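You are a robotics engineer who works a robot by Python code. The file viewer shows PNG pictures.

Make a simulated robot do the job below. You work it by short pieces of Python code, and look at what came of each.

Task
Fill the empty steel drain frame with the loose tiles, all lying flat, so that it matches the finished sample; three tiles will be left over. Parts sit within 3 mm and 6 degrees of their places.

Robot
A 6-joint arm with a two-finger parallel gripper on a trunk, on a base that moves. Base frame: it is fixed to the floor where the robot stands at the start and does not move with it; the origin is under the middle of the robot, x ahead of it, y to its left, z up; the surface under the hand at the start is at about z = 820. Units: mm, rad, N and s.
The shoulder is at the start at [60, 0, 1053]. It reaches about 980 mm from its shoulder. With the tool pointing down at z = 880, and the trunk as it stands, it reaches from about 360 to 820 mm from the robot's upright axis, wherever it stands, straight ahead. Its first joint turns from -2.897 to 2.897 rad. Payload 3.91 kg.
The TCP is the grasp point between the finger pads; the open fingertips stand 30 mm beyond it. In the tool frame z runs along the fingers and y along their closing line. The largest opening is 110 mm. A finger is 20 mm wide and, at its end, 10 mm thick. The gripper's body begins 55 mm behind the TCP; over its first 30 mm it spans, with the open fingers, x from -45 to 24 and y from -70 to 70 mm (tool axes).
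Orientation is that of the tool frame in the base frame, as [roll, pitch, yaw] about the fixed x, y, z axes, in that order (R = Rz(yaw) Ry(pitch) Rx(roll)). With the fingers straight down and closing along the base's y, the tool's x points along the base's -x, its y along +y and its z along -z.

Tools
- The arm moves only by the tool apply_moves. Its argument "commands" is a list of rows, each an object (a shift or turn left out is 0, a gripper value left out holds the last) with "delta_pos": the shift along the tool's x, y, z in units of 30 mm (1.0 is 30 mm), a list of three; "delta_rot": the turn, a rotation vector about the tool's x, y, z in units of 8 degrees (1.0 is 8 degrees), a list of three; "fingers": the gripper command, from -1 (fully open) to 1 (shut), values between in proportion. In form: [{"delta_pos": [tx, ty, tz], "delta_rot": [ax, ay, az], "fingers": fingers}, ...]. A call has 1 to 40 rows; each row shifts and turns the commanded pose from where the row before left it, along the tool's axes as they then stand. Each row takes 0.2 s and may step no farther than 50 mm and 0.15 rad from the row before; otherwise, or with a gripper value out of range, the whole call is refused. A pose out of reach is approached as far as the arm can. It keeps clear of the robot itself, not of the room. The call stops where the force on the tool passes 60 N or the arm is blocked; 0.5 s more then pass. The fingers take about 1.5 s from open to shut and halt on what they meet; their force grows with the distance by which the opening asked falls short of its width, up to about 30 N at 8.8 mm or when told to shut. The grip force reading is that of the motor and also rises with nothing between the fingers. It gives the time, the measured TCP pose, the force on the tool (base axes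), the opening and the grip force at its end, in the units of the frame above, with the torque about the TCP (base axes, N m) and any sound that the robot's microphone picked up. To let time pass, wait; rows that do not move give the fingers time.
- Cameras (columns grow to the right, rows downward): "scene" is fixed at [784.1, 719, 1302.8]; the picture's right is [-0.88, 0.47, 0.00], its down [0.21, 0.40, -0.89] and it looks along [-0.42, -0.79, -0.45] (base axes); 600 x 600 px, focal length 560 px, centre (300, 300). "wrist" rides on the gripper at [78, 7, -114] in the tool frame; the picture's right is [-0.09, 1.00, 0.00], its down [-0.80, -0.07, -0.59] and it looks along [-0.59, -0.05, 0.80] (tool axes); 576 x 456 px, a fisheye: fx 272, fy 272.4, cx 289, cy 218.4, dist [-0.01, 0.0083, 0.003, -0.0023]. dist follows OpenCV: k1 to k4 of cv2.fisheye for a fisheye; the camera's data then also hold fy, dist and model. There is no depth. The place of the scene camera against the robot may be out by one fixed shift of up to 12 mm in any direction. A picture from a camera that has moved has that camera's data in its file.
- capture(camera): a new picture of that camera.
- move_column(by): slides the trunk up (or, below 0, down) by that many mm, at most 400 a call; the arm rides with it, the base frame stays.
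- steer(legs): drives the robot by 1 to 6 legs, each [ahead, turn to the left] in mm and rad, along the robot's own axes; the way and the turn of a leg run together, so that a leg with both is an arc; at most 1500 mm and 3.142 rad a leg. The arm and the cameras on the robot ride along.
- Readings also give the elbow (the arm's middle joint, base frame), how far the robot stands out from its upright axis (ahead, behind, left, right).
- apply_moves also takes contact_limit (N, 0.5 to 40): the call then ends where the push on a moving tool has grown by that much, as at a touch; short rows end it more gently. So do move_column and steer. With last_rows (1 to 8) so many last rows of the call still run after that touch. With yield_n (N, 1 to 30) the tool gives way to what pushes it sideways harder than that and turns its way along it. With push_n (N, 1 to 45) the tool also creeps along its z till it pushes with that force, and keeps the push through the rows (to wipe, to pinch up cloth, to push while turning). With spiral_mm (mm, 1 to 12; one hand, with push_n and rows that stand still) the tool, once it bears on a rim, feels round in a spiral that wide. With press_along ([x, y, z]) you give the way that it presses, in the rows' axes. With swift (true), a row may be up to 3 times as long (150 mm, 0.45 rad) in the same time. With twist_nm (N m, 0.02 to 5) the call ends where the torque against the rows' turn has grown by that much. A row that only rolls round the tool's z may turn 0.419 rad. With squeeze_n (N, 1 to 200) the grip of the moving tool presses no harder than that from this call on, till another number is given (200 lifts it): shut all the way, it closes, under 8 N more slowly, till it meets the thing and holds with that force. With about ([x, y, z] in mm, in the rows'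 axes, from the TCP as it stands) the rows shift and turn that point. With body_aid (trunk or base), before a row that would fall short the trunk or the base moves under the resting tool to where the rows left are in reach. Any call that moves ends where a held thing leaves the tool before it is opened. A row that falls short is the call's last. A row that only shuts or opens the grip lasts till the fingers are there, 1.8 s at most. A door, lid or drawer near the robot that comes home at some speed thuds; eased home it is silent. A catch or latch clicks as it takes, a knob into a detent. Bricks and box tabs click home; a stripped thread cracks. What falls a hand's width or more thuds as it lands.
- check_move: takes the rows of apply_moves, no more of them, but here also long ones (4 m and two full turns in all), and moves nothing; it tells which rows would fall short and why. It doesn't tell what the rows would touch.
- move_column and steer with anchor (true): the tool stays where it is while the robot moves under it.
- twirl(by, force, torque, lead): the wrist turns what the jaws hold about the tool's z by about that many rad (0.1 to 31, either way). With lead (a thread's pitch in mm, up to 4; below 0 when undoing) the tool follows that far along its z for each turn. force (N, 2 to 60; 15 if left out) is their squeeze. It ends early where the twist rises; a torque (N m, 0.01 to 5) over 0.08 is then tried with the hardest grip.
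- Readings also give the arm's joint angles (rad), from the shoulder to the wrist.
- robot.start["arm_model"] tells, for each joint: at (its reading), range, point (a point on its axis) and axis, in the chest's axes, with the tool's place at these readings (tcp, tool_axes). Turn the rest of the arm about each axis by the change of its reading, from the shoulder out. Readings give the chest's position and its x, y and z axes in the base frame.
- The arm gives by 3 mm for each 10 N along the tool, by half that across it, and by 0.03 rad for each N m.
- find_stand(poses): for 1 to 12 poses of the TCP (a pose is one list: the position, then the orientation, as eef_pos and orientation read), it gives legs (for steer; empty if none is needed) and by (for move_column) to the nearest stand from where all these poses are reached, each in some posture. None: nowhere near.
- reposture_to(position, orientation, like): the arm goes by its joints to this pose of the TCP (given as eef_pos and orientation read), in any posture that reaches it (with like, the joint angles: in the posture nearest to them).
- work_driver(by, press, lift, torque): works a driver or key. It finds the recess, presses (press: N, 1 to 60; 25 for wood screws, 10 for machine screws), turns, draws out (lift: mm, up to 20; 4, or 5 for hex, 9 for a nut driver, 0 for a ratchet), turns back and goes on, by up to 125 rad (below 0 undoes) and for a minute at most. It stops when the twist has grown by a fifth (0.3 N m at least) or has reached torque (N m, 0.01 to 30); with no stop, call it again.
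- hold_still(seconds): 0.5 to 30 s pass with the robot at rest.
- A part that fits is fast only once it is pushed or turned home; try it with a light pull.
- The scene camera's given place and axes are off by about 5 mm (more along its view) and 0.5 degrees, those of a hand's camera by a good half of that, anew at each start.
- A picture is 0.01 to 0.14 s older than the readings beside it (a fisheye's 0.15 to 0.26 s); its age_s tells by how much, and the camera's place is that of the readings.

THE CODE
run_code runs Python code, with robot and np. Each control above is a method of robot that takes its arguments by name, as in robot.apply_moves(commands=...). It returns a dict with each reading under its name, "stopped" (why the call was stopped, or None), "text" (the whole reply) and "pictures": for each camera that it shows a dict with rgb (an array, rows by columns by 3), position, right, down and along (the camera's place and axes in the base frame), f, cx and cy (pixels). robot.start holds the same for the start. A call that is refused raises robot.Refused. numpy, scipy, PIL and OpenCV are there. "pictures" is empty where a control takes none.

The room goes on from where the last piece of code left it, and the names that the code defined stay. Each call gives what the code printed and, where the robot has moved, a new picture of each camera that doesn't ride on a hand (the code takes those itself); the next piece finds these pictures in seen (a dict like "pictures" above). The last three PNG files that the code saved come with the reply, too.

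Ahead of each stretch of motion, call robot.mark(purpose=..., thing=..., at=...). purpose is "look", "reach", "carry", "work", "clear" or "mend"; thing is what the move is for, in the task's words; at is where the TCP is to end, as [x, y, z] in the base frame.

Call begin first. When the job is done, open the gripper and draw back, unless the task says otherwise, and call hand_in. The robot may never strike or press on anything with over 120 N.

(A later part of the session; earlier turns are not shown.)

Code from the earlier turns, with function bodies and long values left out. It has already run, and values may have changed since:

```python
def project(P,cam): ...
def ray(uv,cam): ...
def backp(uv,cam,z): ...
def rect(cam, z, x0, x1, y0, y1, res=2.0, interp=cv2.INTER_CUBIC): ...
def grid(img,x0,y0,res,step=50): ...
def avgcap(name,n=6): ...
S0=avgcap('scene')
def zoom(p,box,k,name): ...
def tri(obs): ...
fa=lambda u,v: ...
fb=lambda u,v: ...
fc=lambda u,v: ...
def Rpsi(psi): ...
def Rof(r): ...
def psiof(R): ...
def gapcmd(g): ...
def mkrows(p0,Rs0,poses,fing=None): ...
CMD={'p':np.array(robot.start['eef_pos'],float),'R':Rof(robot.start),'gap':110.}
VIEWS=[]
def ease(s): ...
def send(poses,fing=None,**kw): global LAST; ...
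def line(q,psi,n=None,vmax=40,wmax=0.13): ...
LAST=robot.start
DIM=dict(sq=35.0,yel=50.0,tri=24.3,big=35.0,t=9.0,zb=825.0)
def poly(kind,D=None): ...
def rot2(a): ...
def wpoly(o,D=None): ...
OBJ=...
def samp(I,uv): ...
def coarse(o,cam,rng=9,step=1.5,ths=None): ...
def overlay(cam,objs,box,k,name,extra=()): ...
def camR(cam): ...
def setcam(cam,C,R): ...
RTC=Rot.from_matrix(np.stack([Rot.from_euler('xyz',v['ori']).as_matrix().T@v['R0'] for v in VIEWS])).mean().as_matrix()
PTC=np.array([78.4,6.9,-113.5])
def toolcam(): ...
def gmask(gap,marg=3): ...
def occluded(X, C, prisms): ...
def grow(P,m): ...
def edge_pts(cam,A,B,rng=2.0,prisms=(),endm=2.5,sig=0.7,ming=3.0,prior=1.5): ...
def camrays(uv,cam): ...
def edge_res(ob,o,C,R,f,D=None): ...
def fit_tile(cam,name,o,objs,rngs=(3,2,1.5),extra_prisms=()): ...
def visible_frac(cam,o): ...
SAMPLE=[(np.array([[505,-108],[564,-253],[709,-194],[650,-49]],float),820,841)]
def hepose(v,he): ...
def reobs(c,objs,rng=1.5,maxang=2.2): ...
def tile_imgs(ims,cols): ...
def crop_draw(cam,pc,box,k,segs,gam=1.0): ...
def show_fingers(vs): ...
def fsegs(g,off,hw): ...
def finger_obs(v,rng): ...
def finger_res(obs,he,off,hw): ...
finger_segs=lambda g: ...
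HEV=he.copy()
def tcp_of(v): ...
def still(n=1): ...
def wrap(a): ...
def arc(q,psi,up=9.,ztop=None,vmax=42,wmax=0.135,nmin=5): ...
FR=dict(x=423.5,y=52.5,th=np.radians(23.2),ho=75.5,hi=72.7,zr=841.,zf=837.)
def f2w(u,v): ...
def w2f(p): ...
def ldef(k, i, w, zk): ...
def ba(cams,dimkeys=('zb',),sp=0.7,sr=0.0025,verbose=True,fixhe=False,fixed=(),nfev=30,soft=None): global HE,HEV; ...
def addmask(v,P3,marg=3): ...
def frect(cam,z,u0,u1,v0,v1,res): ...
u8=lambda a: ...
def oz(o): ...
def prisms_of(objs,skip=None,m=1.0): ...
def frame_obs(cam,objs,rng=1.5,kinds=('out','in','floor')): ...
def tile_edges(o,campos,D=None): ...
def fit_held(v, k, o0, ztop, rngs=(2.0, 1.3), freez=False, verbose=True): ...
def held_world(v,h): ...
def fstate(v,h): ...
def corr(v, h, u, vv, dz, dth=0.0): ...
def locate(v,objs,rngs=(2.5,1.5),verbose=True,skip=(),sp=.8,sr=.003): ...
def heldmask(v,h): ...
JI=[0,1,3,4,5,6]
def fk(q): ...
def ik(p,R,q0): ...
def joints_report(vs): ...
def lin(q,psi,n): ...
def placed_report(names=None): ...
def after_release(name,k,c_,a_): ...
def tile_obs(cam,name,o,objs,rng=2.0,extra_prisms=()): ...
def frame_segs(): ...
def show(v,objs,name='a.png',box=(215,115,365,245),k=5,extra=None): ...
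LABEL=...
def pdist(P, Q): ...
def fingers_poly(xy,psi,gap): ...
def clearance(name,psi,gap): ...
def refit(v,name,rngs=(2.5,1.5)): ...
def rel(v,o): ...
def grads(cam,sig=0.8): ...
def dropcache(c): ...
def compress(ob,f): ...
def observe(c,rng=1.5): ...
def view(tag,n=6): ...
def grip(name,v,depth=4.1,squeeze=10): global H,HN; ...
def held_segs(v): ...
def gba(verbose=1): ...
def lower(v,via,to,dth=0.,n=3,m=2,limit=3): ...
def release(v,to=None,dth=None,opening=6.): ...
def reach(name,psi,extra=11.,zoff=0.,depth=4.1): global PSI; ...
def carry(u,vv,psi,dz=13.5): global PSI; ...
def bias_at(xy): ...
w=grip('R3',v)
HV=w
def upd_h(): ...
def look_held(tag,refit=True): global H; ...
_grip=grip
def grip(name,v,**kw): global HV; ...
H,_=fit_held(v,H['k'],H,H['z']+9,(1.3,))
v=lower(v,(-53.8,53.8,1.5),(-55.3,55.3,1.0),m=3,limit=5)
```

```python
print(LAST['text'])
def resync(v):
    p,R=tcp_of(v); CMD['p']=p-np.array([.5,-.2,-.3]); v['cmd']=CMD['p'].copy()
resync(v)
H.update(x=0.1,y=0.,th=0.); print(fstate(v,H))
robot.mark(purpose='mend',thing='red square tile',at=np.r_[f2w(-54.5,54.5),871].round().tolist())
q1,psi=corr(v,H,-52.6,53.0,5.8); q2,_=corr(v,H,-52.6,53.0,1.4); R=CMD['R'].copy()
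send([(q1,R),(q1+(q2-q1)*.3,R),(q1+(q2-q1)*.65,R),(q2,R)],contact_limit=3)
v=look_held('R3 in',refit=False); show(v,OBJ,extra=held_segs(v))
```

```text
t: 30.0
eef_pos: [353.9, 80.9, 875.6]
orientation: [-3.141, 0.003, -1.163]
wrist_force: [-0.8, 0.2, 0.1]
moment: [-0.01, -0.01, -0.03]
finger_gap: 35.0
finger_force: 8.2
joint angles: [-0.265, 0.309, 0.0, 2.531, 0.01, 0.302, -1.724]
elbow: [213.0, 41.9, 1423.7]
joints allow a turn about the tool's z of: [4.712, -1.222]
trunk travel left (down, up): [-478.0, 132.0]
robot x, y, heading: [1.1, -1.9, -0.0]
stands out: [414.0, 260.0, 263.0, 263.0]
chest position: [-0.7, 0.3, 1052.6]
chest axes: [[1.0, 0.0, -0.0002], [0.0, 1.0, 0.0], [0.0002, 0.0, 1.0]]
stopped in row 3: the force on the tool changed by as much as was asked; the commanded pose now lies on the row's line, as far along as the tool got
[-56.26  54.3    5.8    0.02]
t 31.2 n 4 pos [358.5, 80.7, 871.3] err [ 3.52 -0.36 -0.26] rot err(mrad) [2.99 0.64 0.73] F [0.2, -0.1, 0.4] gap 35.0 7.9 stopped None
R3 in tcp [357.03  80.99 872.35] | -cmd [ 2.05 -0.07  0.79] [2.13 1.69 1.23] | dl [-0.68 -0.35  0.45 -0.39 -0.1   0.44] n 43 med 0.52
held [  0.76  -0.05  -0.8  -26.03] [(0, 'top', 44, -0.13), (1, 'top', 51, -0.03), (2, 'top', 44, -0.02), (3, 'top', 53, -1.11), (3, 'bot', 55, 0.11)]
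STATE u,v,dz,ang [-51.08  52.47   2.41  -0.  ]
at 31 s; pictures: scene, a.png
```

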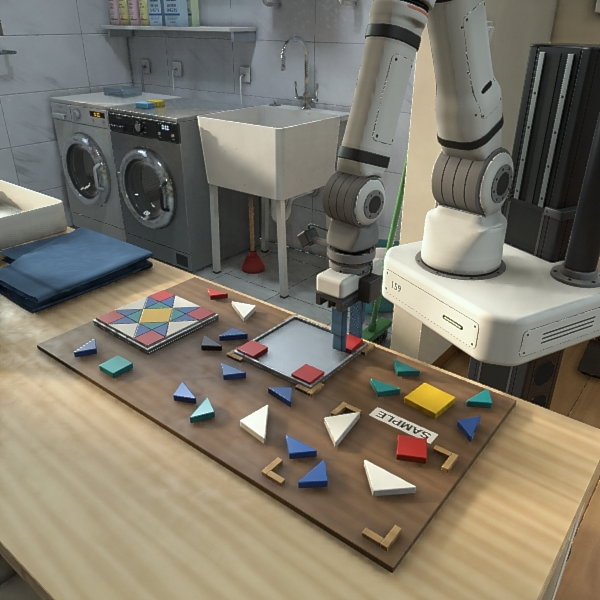

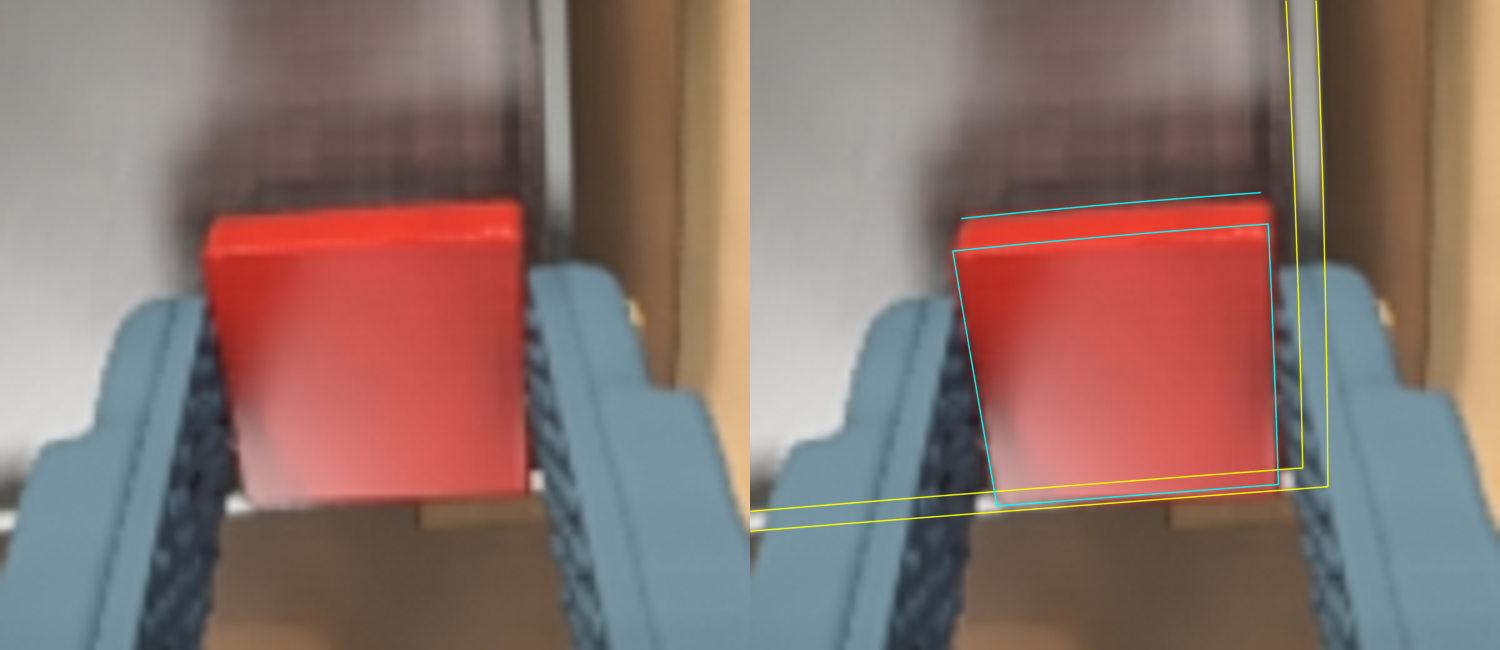

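```python
np.set_printoptions(precision=1,linewidth=250); joints_report(VIEWS[-6:]); 
for w in VIEWS[-6:]: print(w['tag'],w['read']['joint angles'],w['read']['chest position'],w['read']['elbow'],tcp_of(w)[0],w['eef'],w['C0']-(w['R0']@RTC.T)@PTC)
q=np.array(LAST['joint angles']); p0,_=fk(q)
for i in JI:
    d=np.zeros(7); d[i]=1e-3; print(i+1,(fk(q+d)[0]-p0)*10,'mm per 10 mrad')
np.set_printoptions(precision=2,linewidth=160)
```

```text
R2 set       dcmd  read-cmd [ 0.9  0.8  0.4 -0.1 -0.9 -0.1] vis-cmd [ 1.3  2.4 -3.7  0.9 -0.3 -2.8] fk-cmd [-0.1 -0.4 -0.4]
R3 at        dcmd [  290.   363.  -743.    -0.   380. -1655.] read-cmd [ 2.6  2.3 -5.2 -2.   6.1 -2.3] vis-cmd [ 2.4  3.3 -6.7 -1.5  7.  -1.8] fk-cmd [ 0.5 -1.9  0.1]
R3 grip      dcmd [-4. -1.  8.  0. -8.  4.] read-cmd [ 2.7  2.8 -2.5  3.   4.9 -6.3] vis-cmd [ 2.3  2.2 -4.1  5.1  5.2 -6.2] fk-cmd [-0.5 -1.2 -1. ]
R3 over      dcmd [-244. -543. 1046.    0. -503.   38.] read-cmd [ 1.   1.1 -3.7  8.8 -0.1 -9.3] vis-cmd [ 0.7 -1.2 -4.9  6.8  5.9 -6.9] fk-cmd [1.7 0.7 0.3]
R3 in        dcmd [ -1.  14.   9.   0. -23.   3.] read-cmd [  4.4   3.3  -1.9   9.8  -1.1 -15.3] vis-cmd [  3.1   2.4  -2.5  10.2   2.  -14.7] fk-cmd [ 0.9 -0.5 -0.7]
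R3 in        dcmd [  3.  19. -10.   0.  -9.  -3.] read-cmd [  2.8   1.3  -6.2   9.8   4.3 -14.7] vis-cmd [  3.6   0.7  -6.7   8.8   7.  -13.4] fk-cmd [2.3 0.3 0.5]
R2 set [-0.309, 0.473, 0.0, 2.213, 0.0, 0.456, -0.099] [-0.8, 0.1, 1052.6] [264.2, 68.3, 1391.7] [453.8 126.1 871.2] [453.1 125.8 871.1] [454.2 125.1 872.1]
R3 at [-0.017, 0.838, 0.0, 1.464, -0.002, 0.843, -1.756] [-0.7, 0.2, 1052.6] [385.8, 4.1, 1292.5] [681.9  10.7 868.2] [681.8  10.6 866.9] [682.5  12.  868.4]
R3 grip [-0.021, 0.838, 0.0, 1.475, 0.003, 0.834, -1.756] [-0.6, 0.2, 1052.6] [381.9, 8.7, 1295.4] [679.4  14.3 865.9] [680.5  12.1 864.3] [680.2  13.4 865.1]
R3 over [-0.267, 0.293, 0.0, 2.52, 0.009, 0.326, -1.721] [-0.7, 0.3, 1052.6] [209.5, 39.1, 1424.1] [355.4  81.8 882.7] [355.3  81.8 882.2] [354.7  81.9 881.4]
R3 in [-0.265, 0.309, 0.0, 2.531, 0.01, 0.302, -1.724] [-0.7, 0.3, 1052.6] [213.0, 41.9, 1423.7] [351.7  80.7 875.6] [353.9  80.9 875.6] [352.5  80.3 875.4]
R3 in [-0.264, 0.326, 0.0, 2.517, 0.01, 0.298, -1.726] [-0.7, 0.3, 1052.6] [220.1, 44.6, 1420.2] [357.1  81.  872.3] [358.5  80.7 871.3] [357.7  81.4 871.9]
1 [ 0.8 -3.   0. ] mm per 10 mrad
2 [-1.7 -0.5 -3.1] mm per 10 mrad
4 [-5.3 -1.4 -1.4] mm per 10 mrad
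5 [-0.2  0.6  0. ] mm per 10 mrad
6 [-2.  -0.5 -0. ] mm per 10 mrad
7 [-0.  0.  0.] mm per 10 mrad
at 31 s; pictures: none, as the robot has not moved
```

```python
CMD['p']=CMD['p']+[1.4,0,0.9]; v['cmd']=CMD['p'].copy()
robot.mark(purpose='carry',thing='red square tile',at=np.r_[f2w(-54.7,54.7),871].round().tolist())
q1,psi=corr(v,H,-51.7,52.9,0.8); q2,_=corr(v,H,-55.0,55.0,0.8); R=CMD['R'].copy()
send([(q1,R)]+[(q1+(q2-q1)*s,R) for s in(.35,.65,.85,1)],contact_limit=3)
v=look_held('R3 in',refit=False); show(v,OBJ,extra=held_segs(v))
```

```text
t 32.5 n 5 pos [353.2, 80.9, 871.1] err [ 1.42 -0.92  0.24] rot err(mrad) [ 3.39 -0.27  0.73] F [1.3, 0.3, -1.5] gap 35.0 8.0 stopped None
R3 in tcp [353.71  81.04 870.66] | -cmd [ 1.93 -0.78 -0.19] [2.36 0.44 1.89] | dl [ 0.01 -0.21 -0.22 -2.31 -0.13  0.15] n 40 med 0.45
held [  0.66  -0.13  -1.18 -25.98] [(0, 'top', 45, -0.27), (1, 'top', 51, -0.14), (2, 'top', 45, -0.07), (3, 'top', 51, -1.24), (3, 'bot', 55, -0.02)]
STATE u,v,dz,ang [-54.16  53.86   0.74   0.03]
at 32 s; pictures: scene, a.png
```

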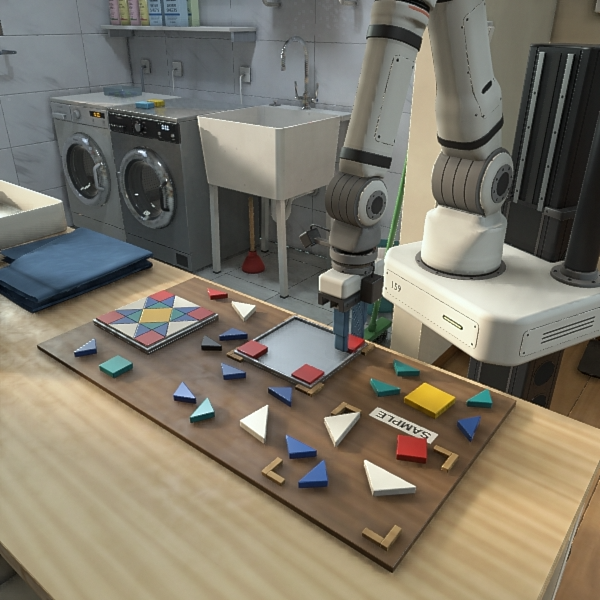

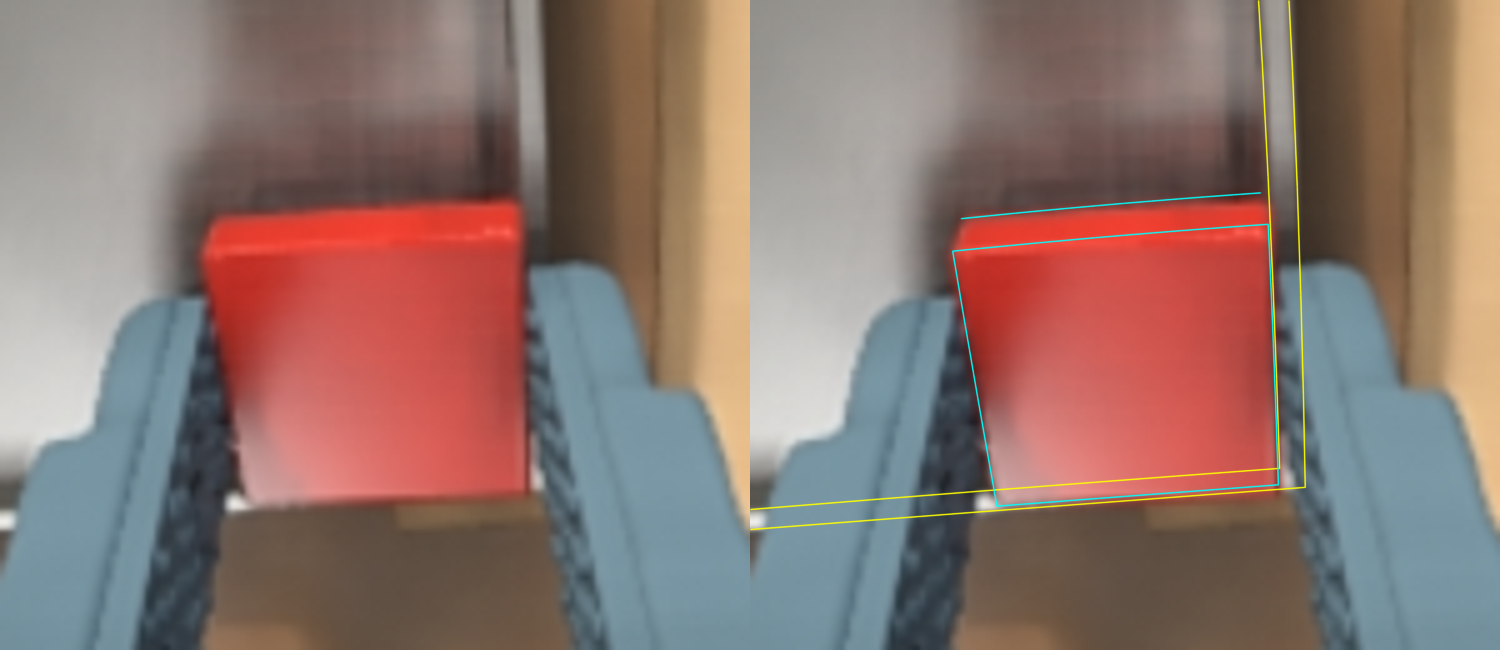

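```python
def release(v,to=None,dth=None,opening=6.,refit=True):
    c_,a_=held_world(v,H)
    if to is not None:
        q,psi=corr(v,H,*to,dth or 0.); R=Rpsi(psi) if dth is not None else CMD['R'].copy(); p=CMD['p'].copy()
        send([((p+q)/2,R),(q,R)],contact_limit=4)
        v=look_held(HN+' in2',refit); c_,a_=held_world(v,H)
    robot.mark(purpose='clear',thing=LABEL[HN[0]],at=CMD['p'].round().tolist())
    send(still(1),gapcmd(DIM[H['k']]+opening))
    w=after_release(HN,H['k'],c_,a_); w['objs']=dict(OBJ); gba(); placed_report(); show(w,OBJ); return w
v=release(v,(-54.4,54.8,0.7),refit=False)
```

```text
t 33.5 n 2 pos [353.0, 81.4, 870.7] err [ 1.81 -1.19 -0.12] rot err(mrad) [2.99 0.64 0.73] F [0.8, 0.5, 0.2] gap 35.0 8.5 stopped stopped in row 2: the force on the tool changed by as much as was asked; the commanded pose now lies on the row's line, as far along as the tool got
R3 in2 tcp [353.44  81.8  870.12] | -cmd [ 2.25 -0.79 -0.7 ] [2.25 1.33 2.34] | dl [ 0.08  0.07 -0.38 -1.99 -0.56  0.84] n 40 med 0.46
held [  0.61  -0.14  -1.37 -25.94] [(0, 'top', 45, -0.2), (1, 'top', 51, -0.26), (2, 'top', 45, -0.04), (3, 'top', 51, -1.33), (3, 'bot', 55, -0.07)]
STATE u,v,dz,ang [-54.15  54.66   0.16   0.05]
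t 34.1 n 1 pos [352.0, 81.2, 868.9] err [ 0.81 -1.39 -1.92] rot err(mrad) [2.99 0.64 0.73] F [0.0, 0.0, -0.1] gap 41.0 0.1 stopped None
R3p [-54.39  54.71] 0.21 sd [0.12 0.14 0.36]
[(0, 'top', 43, 0.08), (1, 'top', 51, -0.25), (2, 'top', 47, 0.3), (3, 'top', 58, -1.3), (3, 'bot', 55, 0.03)]
rms 1.00 med 0.47 2260 it 15 HE [ 0.01 -1.63  2.4   5.78 -1.46  4.6 ] sd [0.11 0.16 0.37 0.6  0.66 0.82] [  78.28    6.9  -110.6 ]
{'zb': (830.99, 0.39), 'ho': (75.35, 0.05), 'hi': (72.15, 0.06), 'zr': (839.9, 0.39), 'zf': (835.02, 0.39)} F [424.76  53.23  23.43]
R1p [ 54.84 -54.57] 0.07 sd [0.18 0.19 0.13]
R2p [54.58 54.59] 0.22 sd [0.2  0.2  0.17]
R3p [-54.39  54.7 ] 0.21 sd [0.22 0.25 0.36]
at 34 s; pictures: scene, a.png
```

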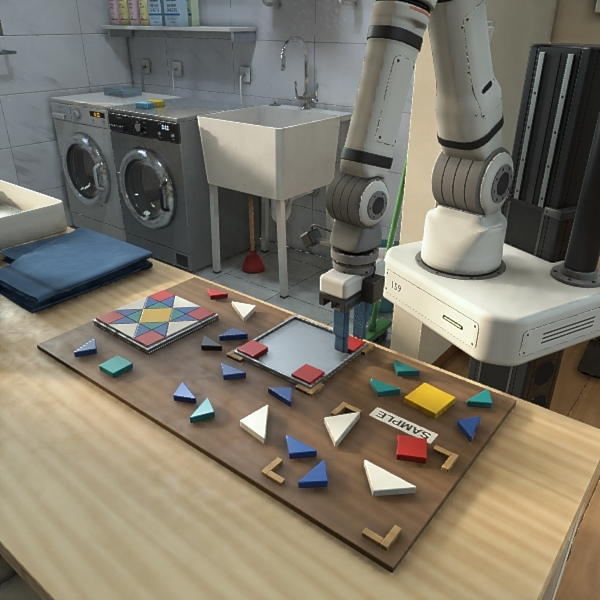

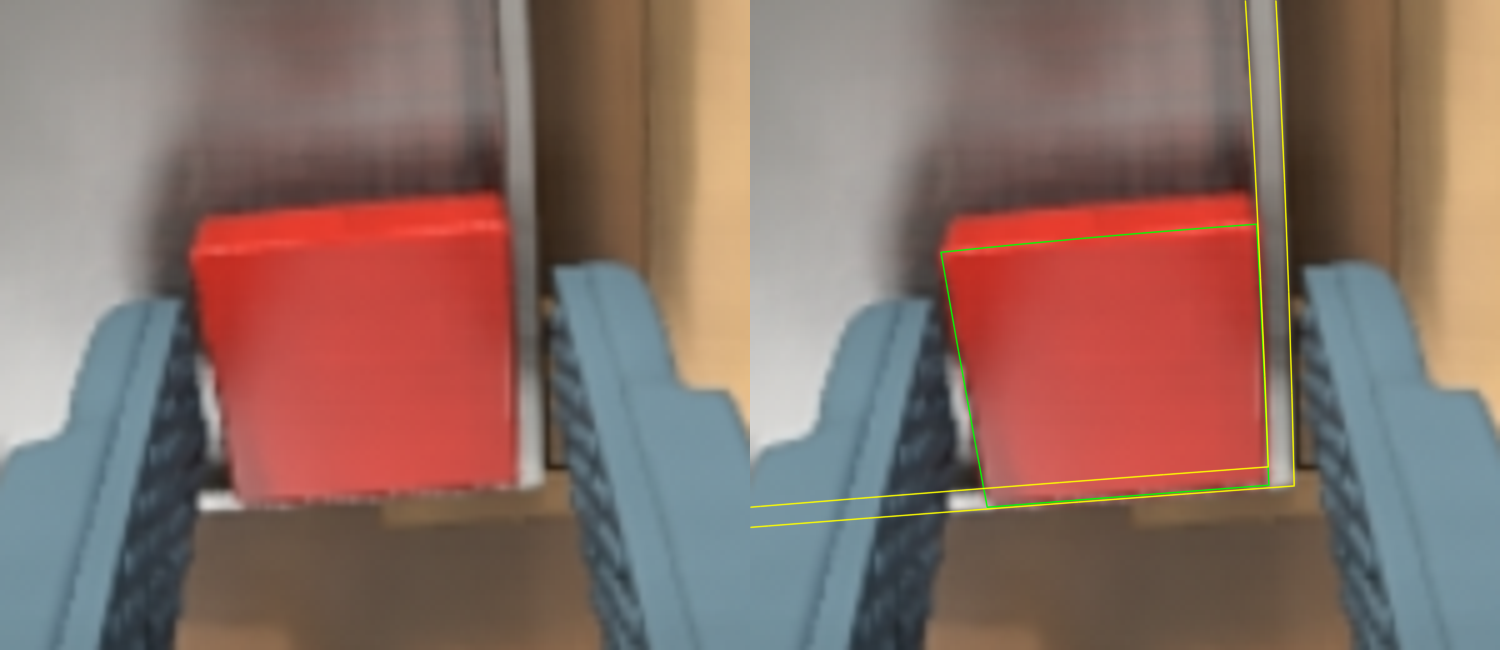

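```python
CMD['p']=CMD['p']+[.3,-.3,0]
ba(VIEWS+[S0],('zb','ho','hi','zr','zf','sq','tri','big')); placed_report()
v=reach('R4',OBJ['R4']['th']+np.pi/2)
```

```text
rms 1.00 med 0.45 2260 it 16 HE [ 0.01 -1.66  2.39  5.62 -1.47  4.48] sd [0.11 0.16 0.37 0.6  0.66 0.83] [  78.31    6.9  -110.59]
{'sq': (34.88, 0.04), 'tri': (23.92, 0.03), 'big': (34.72, 0.05), 'zb': (830.88, 0.4), 'ho': (75.41, 0.07), 'hi': (72.21, 0.08), 'zr': (839.77, 0.41), 'zf': (834.89, 0.4)} F [424.77  53.28  23.43]
R1p [ 54.9  -54.61] 0.07 sd [0.19 0.19 0.13]
R2p [54.64 54.64] 0.22 sd [0.2  0.22 0.17]
R3p [-54.44  54.75] 0.20 sd [0.23 0.26 0.36]
clearance [(20.7, 'W4'), (39.3, 'Y')] bias [ 0.92 -0.45 -0.45]
t 36.8 n 12 pos [413.8, 315.6, 865.1] err [ 0.82 -1.28 -1.13] rot err(mrad) [ 2.26 -4.47 -2.43] F [-0.1, 0.0, -0.4] gap 46.0 0.0 stopped None
R4 at tcp [415.16 315.34 865.78] | -cmd [ 2.18 -1.54 -0.45] [ 5.32 -9.5   4.32] | dl [ 0.12 -0.93  1.01  2.69 -5.42  5.32] n 23 med 1.39
tile in hand frame [1.92 0.17] depth 3.93 ang -90.12
at 37 s; pictures: scene, a.png
```

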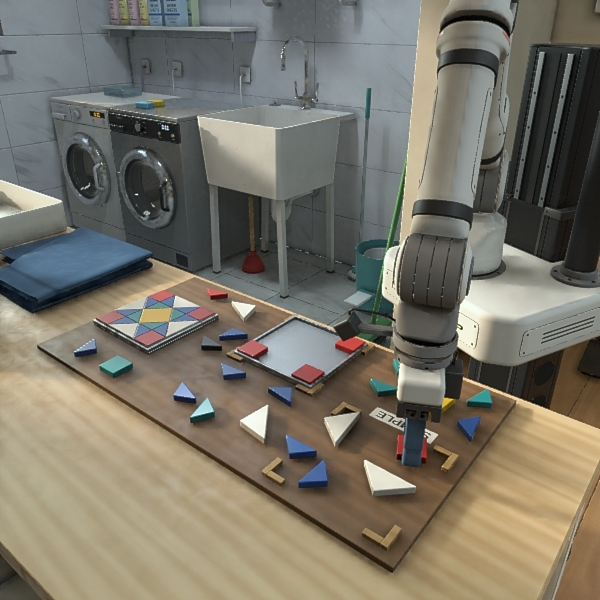

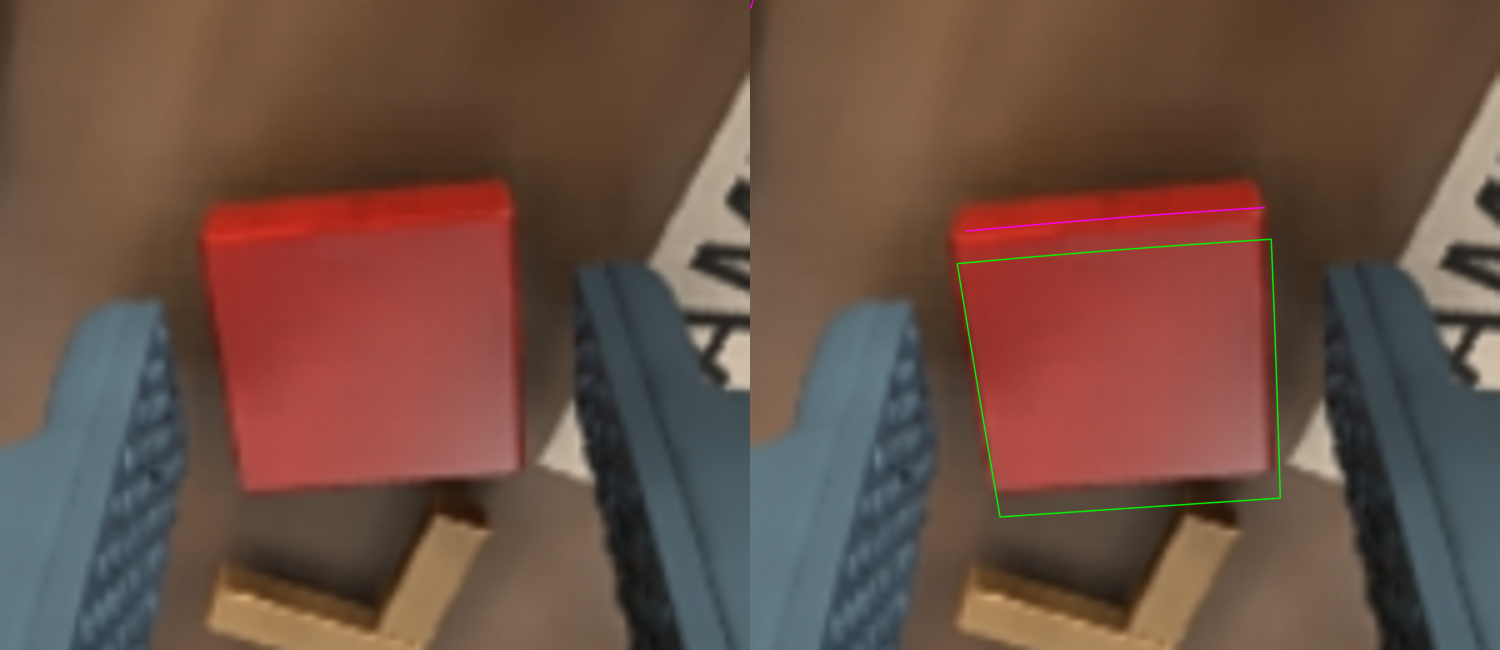

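```python
def research(v,rng=5,names=None):
    v['dl']=np.zeros(6); setcam(v,*hepose(v,HEV)); v['obs']=[]
    for n,o in v['objs'].items():
        if n.endswith('p') or visible_frac(v,o)<.6 or np.hypot(o['x']-v['position'][0],o['y']-v['position'][1])>1.6*(v['position'][2]-830): continue
        b=coarse(o,v,rng,.7,[o['th']]); q,obs,rms=fit_tile(v,n,dict(o,x=b[1],y=b[2]),v['objs'],rngs=(2,1.5),extra_prisms=SAMPLE)
        if q:
            print(n,np.array([q['x']-o['x'],q['y']-o['y'],np.degrees(q['th']-o['th'])]),round(rms,2),end=' | ')
            if rms<.6: v['obs']+=[compress(b,v['f']) for b in obs]
    print()
research(v); gba(); observe(v,1.5); observe(S0,1.5); gba(); print(v['dl']*[1,1,1,1e3,1e3,1e3],rel(v,OBJ['R4']))
print([(b['name'],b['i'],b['w'],round(float(b['res'].mean()),2)) for b in v['obs']])
overlay(v,OBJ,(0,0,576,330),3,'b.png',frame_segs()); overlay(S0,S0['objs'],(300,330,530,540),6,'a.png')
```

```text
R4 [ 2.87 -0.92  0.55] 1.06 | Y [ 3.68 -0.43 -0.34] 0.53 | W2 [ 0.92  0.33 -0.13] 0.11 | B6 [ 0.43 -1.2  -0.03] 0.39 | T1 [4.32 1.59 1.01] 0.35 | T2 [ 3.27  0.35 -0.62] 0.31 | 
rms 1.00 med 0.46 2300 it 16 HE [ 0.03 -1.66  2.48  5.6  -1.57  4.68] sd [0.1  0.16 0.36 0.58 0.64 0.79] [  78.27    6.92 -110.52]
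{'zb': (830.71, 0.38), 'ho': (75.41, 0.05), 'hi': (72.21, 0.06), 'zr': (839.6, 0.39), 'zf': (834.72, 0.39)} F [424.83  53.29  23.42]
rms 1.01 med 0.46 2310 it 14 HE [ 0.04 -1.68  2.5   5.51 -1.61  4.65] sd [0.1  0.16 0.36 0.57 0.64 0.79] [  78.27    6.92 -110.49]
{'zb': (830.66, 0.38), 'ho': (75.42, 0.05), 'hi': (72.21, 0.06), 'zr': (839.55, 0.39), 'zf': (834.69, 0.39)} F [424.85  53.32  23.42]
[-0.82  0.34  2.32  0.5   2.28  0.3 ] (array([ -0.58,  -0.08, -27.73]), np.float64(-1.5690970606315582))
[('R4', 0, 'top', -1.59), ('R4', 0, 'bot', 0.1), ('R4', 1, 'top', 0.08), ('R4', 2, 'top', -0.36), ('R4', 3, 'top', -0.52), ('Y', 1, 'top', -0.04), ('Y', 1, 'bot', -0.11), ('Y', 2, 'top', -0.03), ('Y', 3, 'top', 0.06), ('W2', 1, 'top', -0.01), ('W2', 2, 'top', -0.19), ('W4', 2, 'top', 0.04), ('B6', 1, 'top', 0.0), ('B6', 2, 'top', 0.12), ('B6', 2, 'bot', -0.52), ('T1', 0, 'top', 0.08), ('T1', 1, 'top', 0.84), ('T1', 1, 'bot', -0.04), ('T1', 2, 'top', -0.07), ('T1', 2, 'bot', 0.37), ('T2', 0, 'top', 0.05), ('T2', 1, 'top', 0.59), ('T2', 1, 'bot', 0.02), ('T2', 2, 'top', -0.45), ('T2', 2, 'bot', 0.13)]
at 37 s; pictures: b.png, a.png
```

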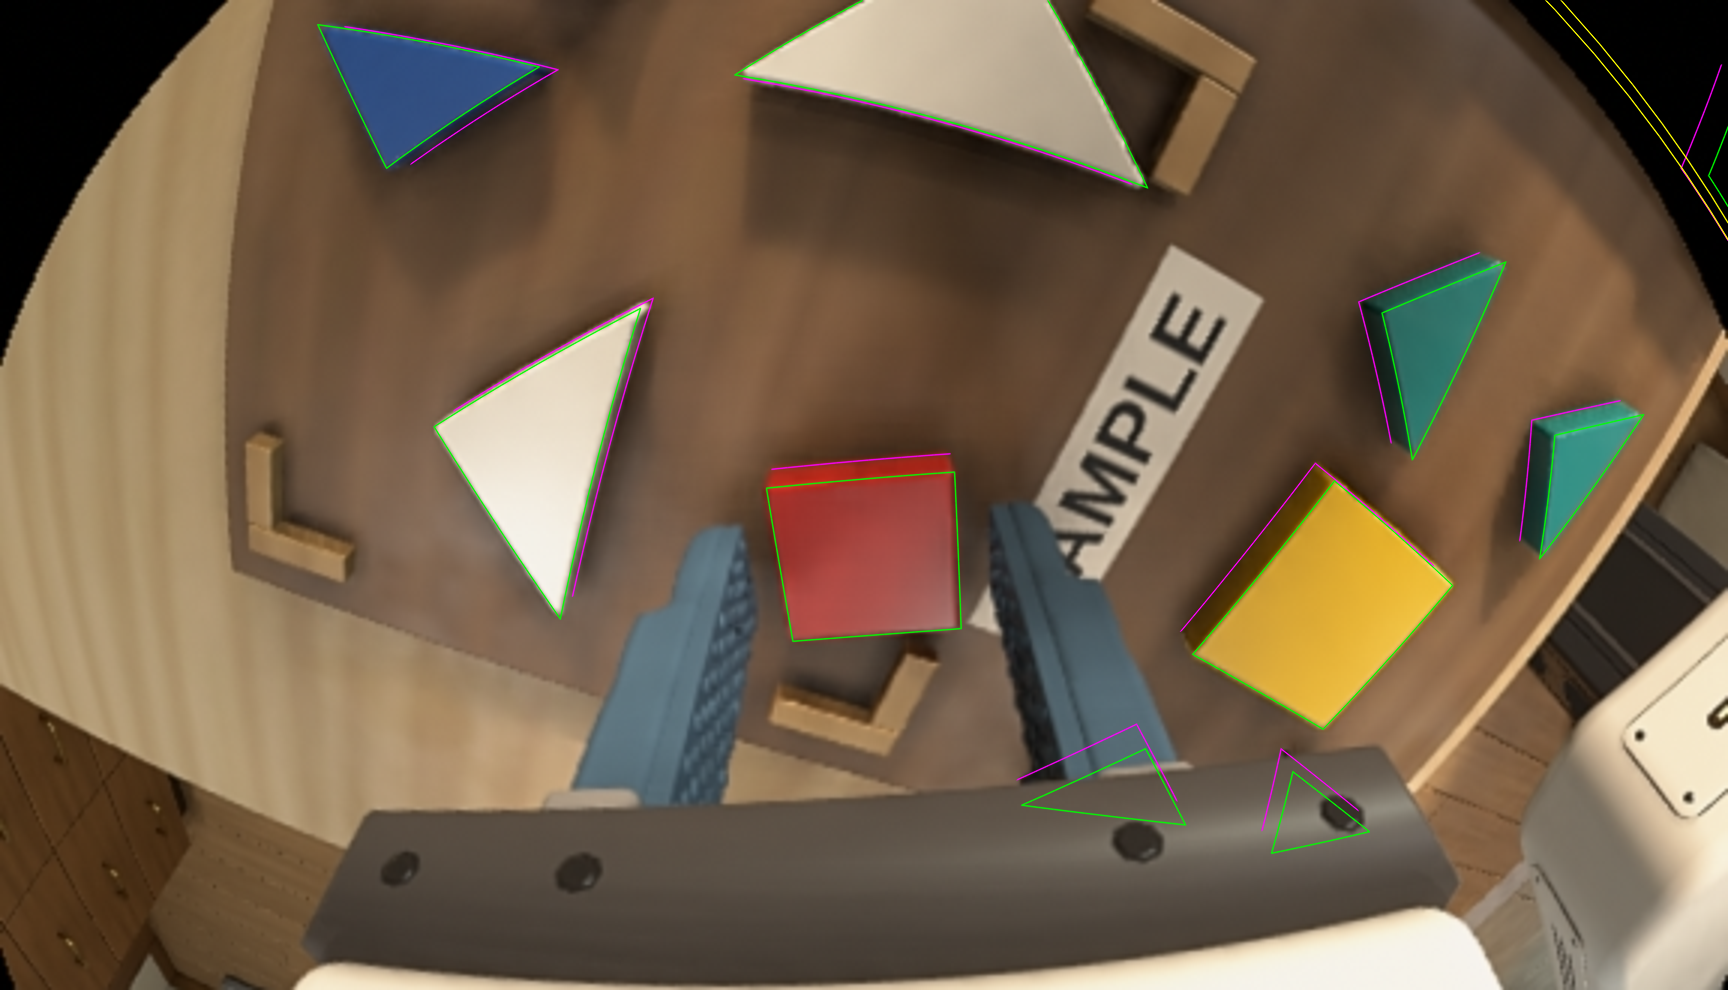

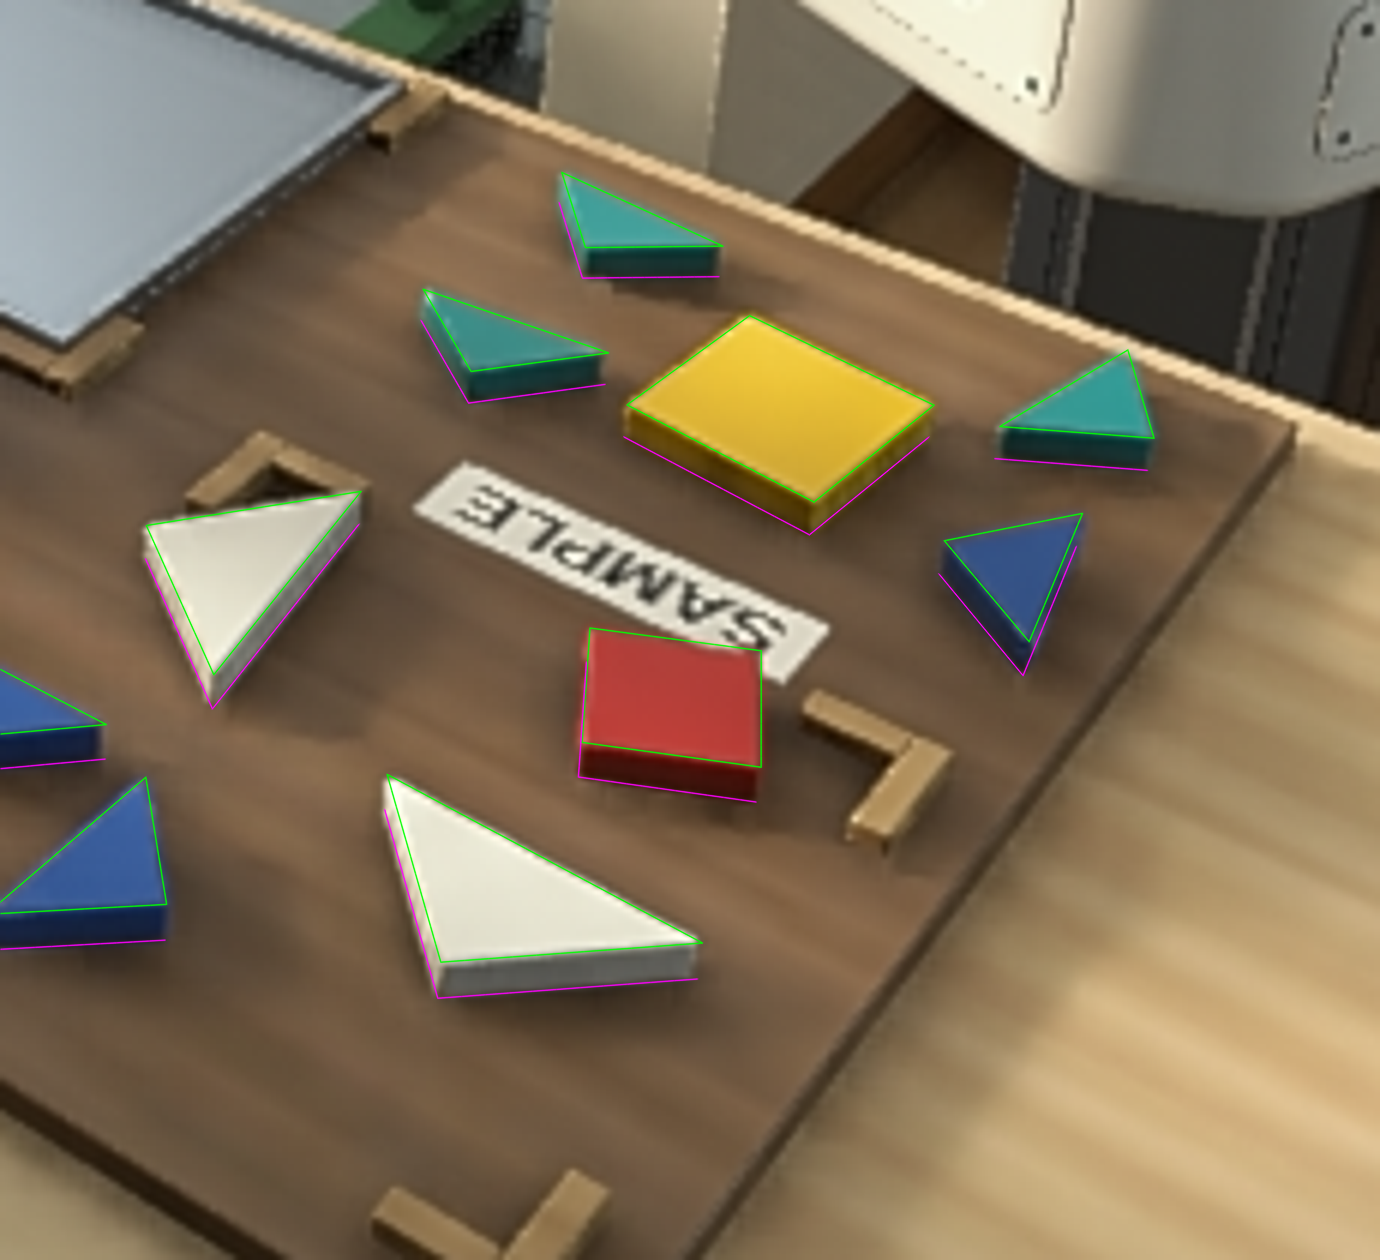

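```python
def coarse_cam(v,objs,rng=4.,skip=()):
    C0,Rr=hepose(v,HEV); setcam(v,C0,Rr); gx,gy=grads(v,1.0); X=[]; T=[]
    for n,o in objs.items():
        if n in skip or np.hypot(o['x']-C0[0],o['y']-C0[1])>1.6*(C0[2]-830): continue
        pr=prisms_of(objs,n,.3)
        for i,w,A,B,f in tile_edges(o,C0):
            if w=='top' and f>0 and o.get('zk')!='zf': continue
            P=A+(B-A)*np.linspace(.15,.85,6)[:,None]; ok=~occluded(P,C0,pr); X+=list(P[ok]); T+=[(B-A)/np.linalg.norm(B-A)]*int(ok.sum())
    for A,B in frame_segs()[1::2]:
        P=A+(B-A)*np.linspace(.05,.95,14)[:,None]; ok=~occluded(P,C0,prisms_of(objs))&(np.linalg.norm(P-C0,axis=1)<280); X+=list(P[ok]); T+=[(B-A)/np.linalg.norm(B-A)]*int(ok.sum())
    X=np.array(X); T=np.array(T); uv=project(X,v); ok=(uv[:,0]>8)&(uv[:,0]<567)&(uv[:,1]>8)&(uv[:,1]<447); X,T,uv=X[ok],T[ok],uv[ok]
    ok=~v['mask'][uv[:,1].astype(int),uv[:,0].astype(int)]; X,T,uv=X[ok],T[ok],uv[ok]; t=project(X+T,v)-uv; t/=np.linalg.norm(t,axis=1)[:,None]
    g=np.arange(-rng,rng+.01,.667); D=np.stack(np.meshgrid(g,g,g,indexing='ij'),-1).reshape(-1,3); U=project(X[None]-D[:,None],v)
    sc=np.sqrt(np.linalg.norm(samp(gx,U)*t[None,:,1:]-samp(gy,U)*t[None,:,:1],axis=-1)).mean(1)*np.exp(-.5*(D**2).sum(1)/12**2)
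    v['dl']=np.r_[D[sc.argmax()],0,0,0]
_locate=locate
def locate(v,objs,**kw):
    v['mask']=gmask(v['gap']+3) if 'mask' not in v else v['mask']
    if 'dl' not in v: coarse_cam(v,objs)
    return _locate(v,objs,rngs=(2.,1.5),sp=1.2,**kw)
def gba(verbose=1): ba(VIEWS+[S0],('zb','ho','hi','zr','zf'),sp=1.0,verbose=verbose)
del v['dl']; locate(v,OBJ); gba()
w=grip('R4',v)
if 32<LAST['finger_gap']<36: v=carry(-52.3,-52.3,FR['th']+np.pi/2,dz=10)
```

```text
R4 at tcp [413.61 316.64 867.4 ] | -cmd [ 0.63 -0.24  1.17] [ 3.13 -2.01 -0.63] | dl [-0.87  0.33  2.34  0.51  2.06  0.37] n 25 med 0.57
rms 1.05 med 0.46 2310 it 15 HE [ 0.04 -1.69  2.35  5.38 -1.63  4.71] sd [0.12 0.16 0.4  0.58 0.76 0.93] [  78.36    6.93 -110.61]
{'zb': (830.81, 0.43), 'ho': (75.4, 0.05), 'hi': (72.2, 0.06), 'zr': (839.7, 0.44), 'zf': (834.82, 0.44)} F [424.83  53.27  23.42]
t 38.1 n 2 pos [413.9, 315.3, 864.5] err [ 0.35 -1.26  0.02] rot err(mrad) [ 2.26 -4.47 -2.43] F [-0.3, 0.1, 0.0] gap 34.8 8.7 stopped None
R4 grip tcp [414.93 315.77 863.47] | -cmd [ 1.38 -0.79 -1.01] [ 2.65 -2.92 -1.94] | dl [ 0.18  0.75 -0.21  0.63  1.35  1.39] n 20 med 0.41
held [  0.86  -0.22  -0.17 -23.66] [(0, 'top', 25, -1.07), (1, 'top', 52, -0.31), (2, 'top', 47, -0.36), (3, 'top', 54, -0.15), (3, 'bot', 55, -0.1)]
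depth 6.34 (by size 4.54)
depth after BA 6.32
t 41.2 n 14 pos [398.1, -17.5, 875.6] err [ 1.3  -1.58 -2.36] rot err(mrad) [ 0.42  4.09 -4.03] F [0.6, -0.1, -0.5] gap 34.8 8.7 stopped None
R4 over tcp [396.96 -16.47 877.05] | -cmd [ 0.16 -0.55 -0.91] [ 4.65  0.69 -3.14] | dl [-0.05 -0.75  0.18  3.21 -3.73  3.  ] n 33 med 0.39
held [  0.87   0.19  -0.02 -23.66] [(0, 'top', 41, 0.05), (1, 'top', 52, 0.02), (2, 'top', 45, 0.04), (3, 'top', 59, -1.21), (3, 'bot', 55, 0.1)]
STATE u,v,dz,ang [-53.46 -51.83   9.66  -0.2 ]
at 41 s; pictures: scene, b.png, a.png
```

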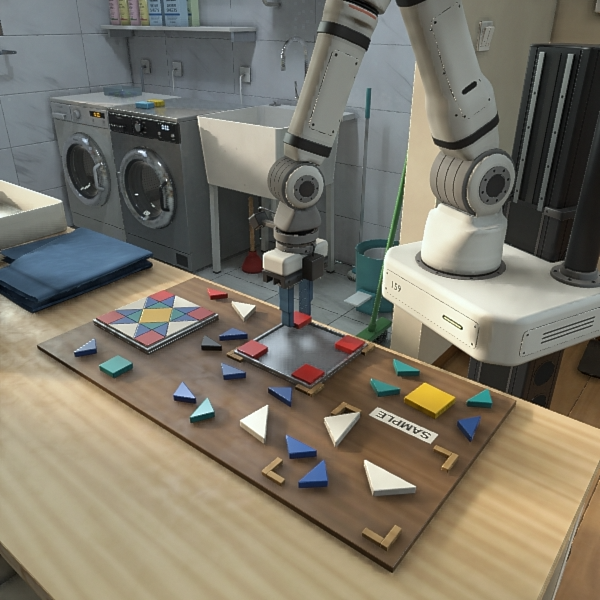

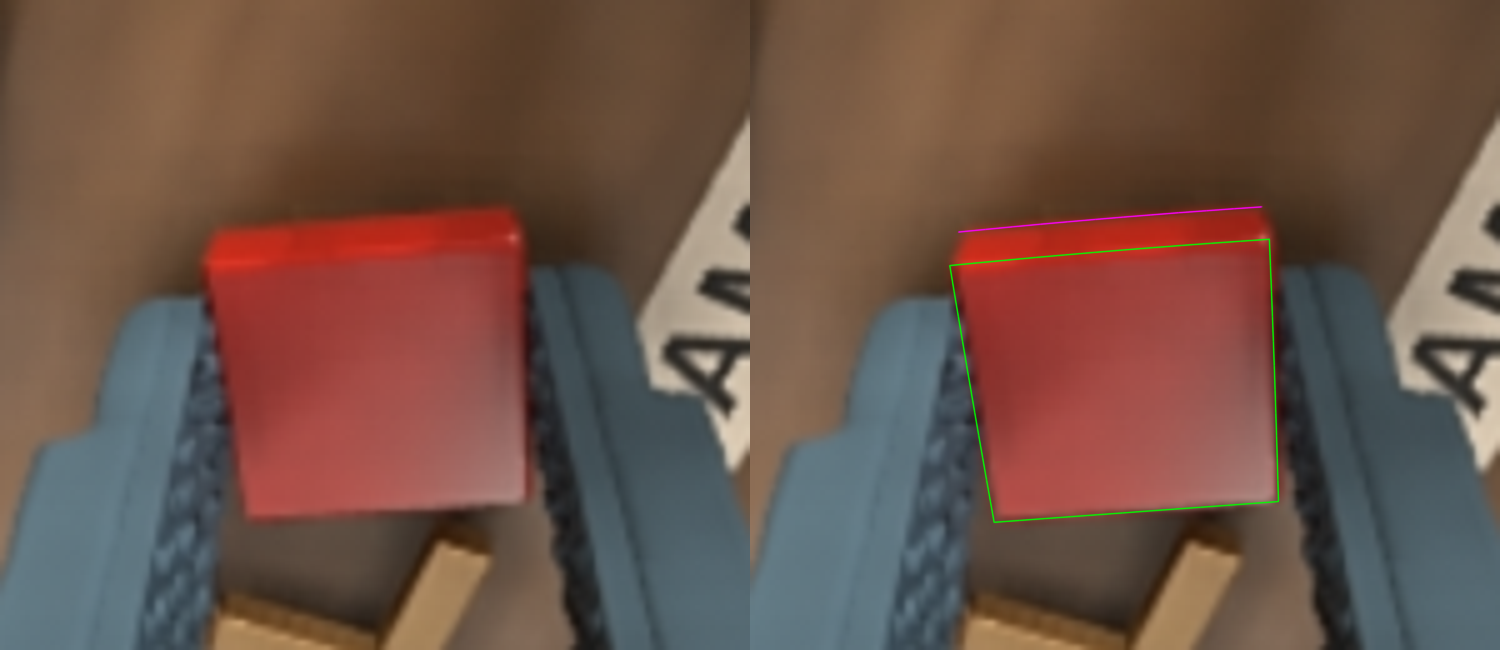

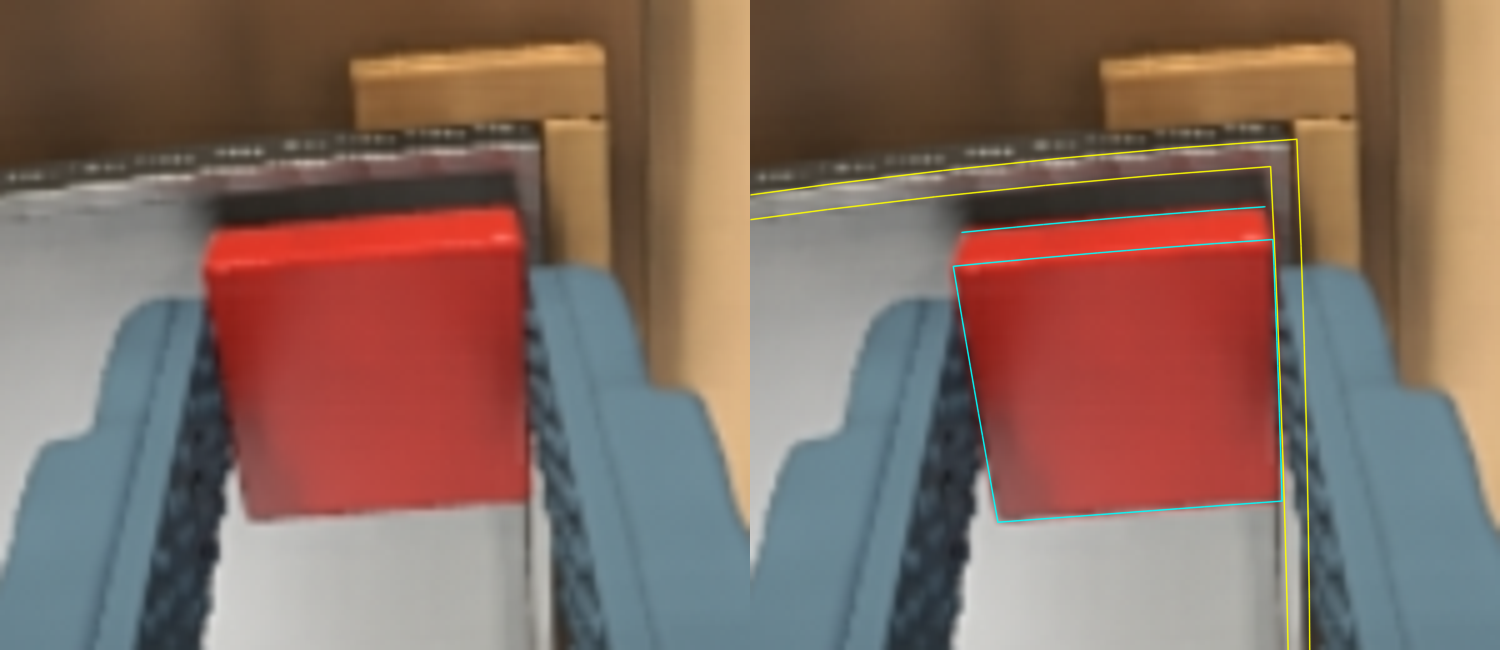

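```python
def lower(v,via,to,dth=0.,m=3,limit=3,rho=.5,refit=True):
    e=tcp_of(v)[0]-CMD['p']-bias_at(0)
    q1,psi=corr(v,H,*via,dth); q2,_=corr(v,H,*to,dth); q1=q1+(1-rho)*e; q2=q2+(1-rho)*e; p=CMD['p']; R=Rpsi(psi)
    P=[(np.r_[q1[:2],p[2]+(q1[2]-p[2])*s],R) for s in(.35,.65,.87,1.)]+[(q1+(q2-q1)*s,R) for s in([.45,.8,1.] if m==3 else (np.arange(m)+1.)/max(m,1))]
    r=send(P,contact_limit=limit)
    v=look_held(HN+' in',refit); show(v,OBJ,extra=held_segs(v)); return v
v=lower(v,(-52.3,-52.0,3.1),(-54.8,-54.8,3.0))
```

```text
t 43.4 n 7 pos [397.9, -19.2, 869.1] err [ 1.53 -0.02 -2.04] rot err(mrad) [0.28 1.86 1.44] F [0.1, 1.0, -1.0] gap 34.8 8.1 stopped stopped in row 7: the force on the tool changed by as much as was asked; the commanded pose now lies on the row's line, as far along as the tool got
R4 in tcp [397.61 -19.06 868.84] | -cmd [ 1.24  0.13 -2.3 ] [3.82 4.81 0.15] | dl [ 0.26  0.43 -0.87  5.04  1.25 -1.07] n 35 med 0.53
held [  0.72   0.03   0.02 -23.67] [(0, 'top', 42, -0.2), (1, 'top', 52, 0.23), (2, 'top', 44, -0.38), (3, 'top', 53, -1.52), (3, 'bot', 31, 1.28)]
STATE u,v,dz,ang [-53.87 -54.63   1.44   0.24]
at 43 s; pictures: scene, a.png
```

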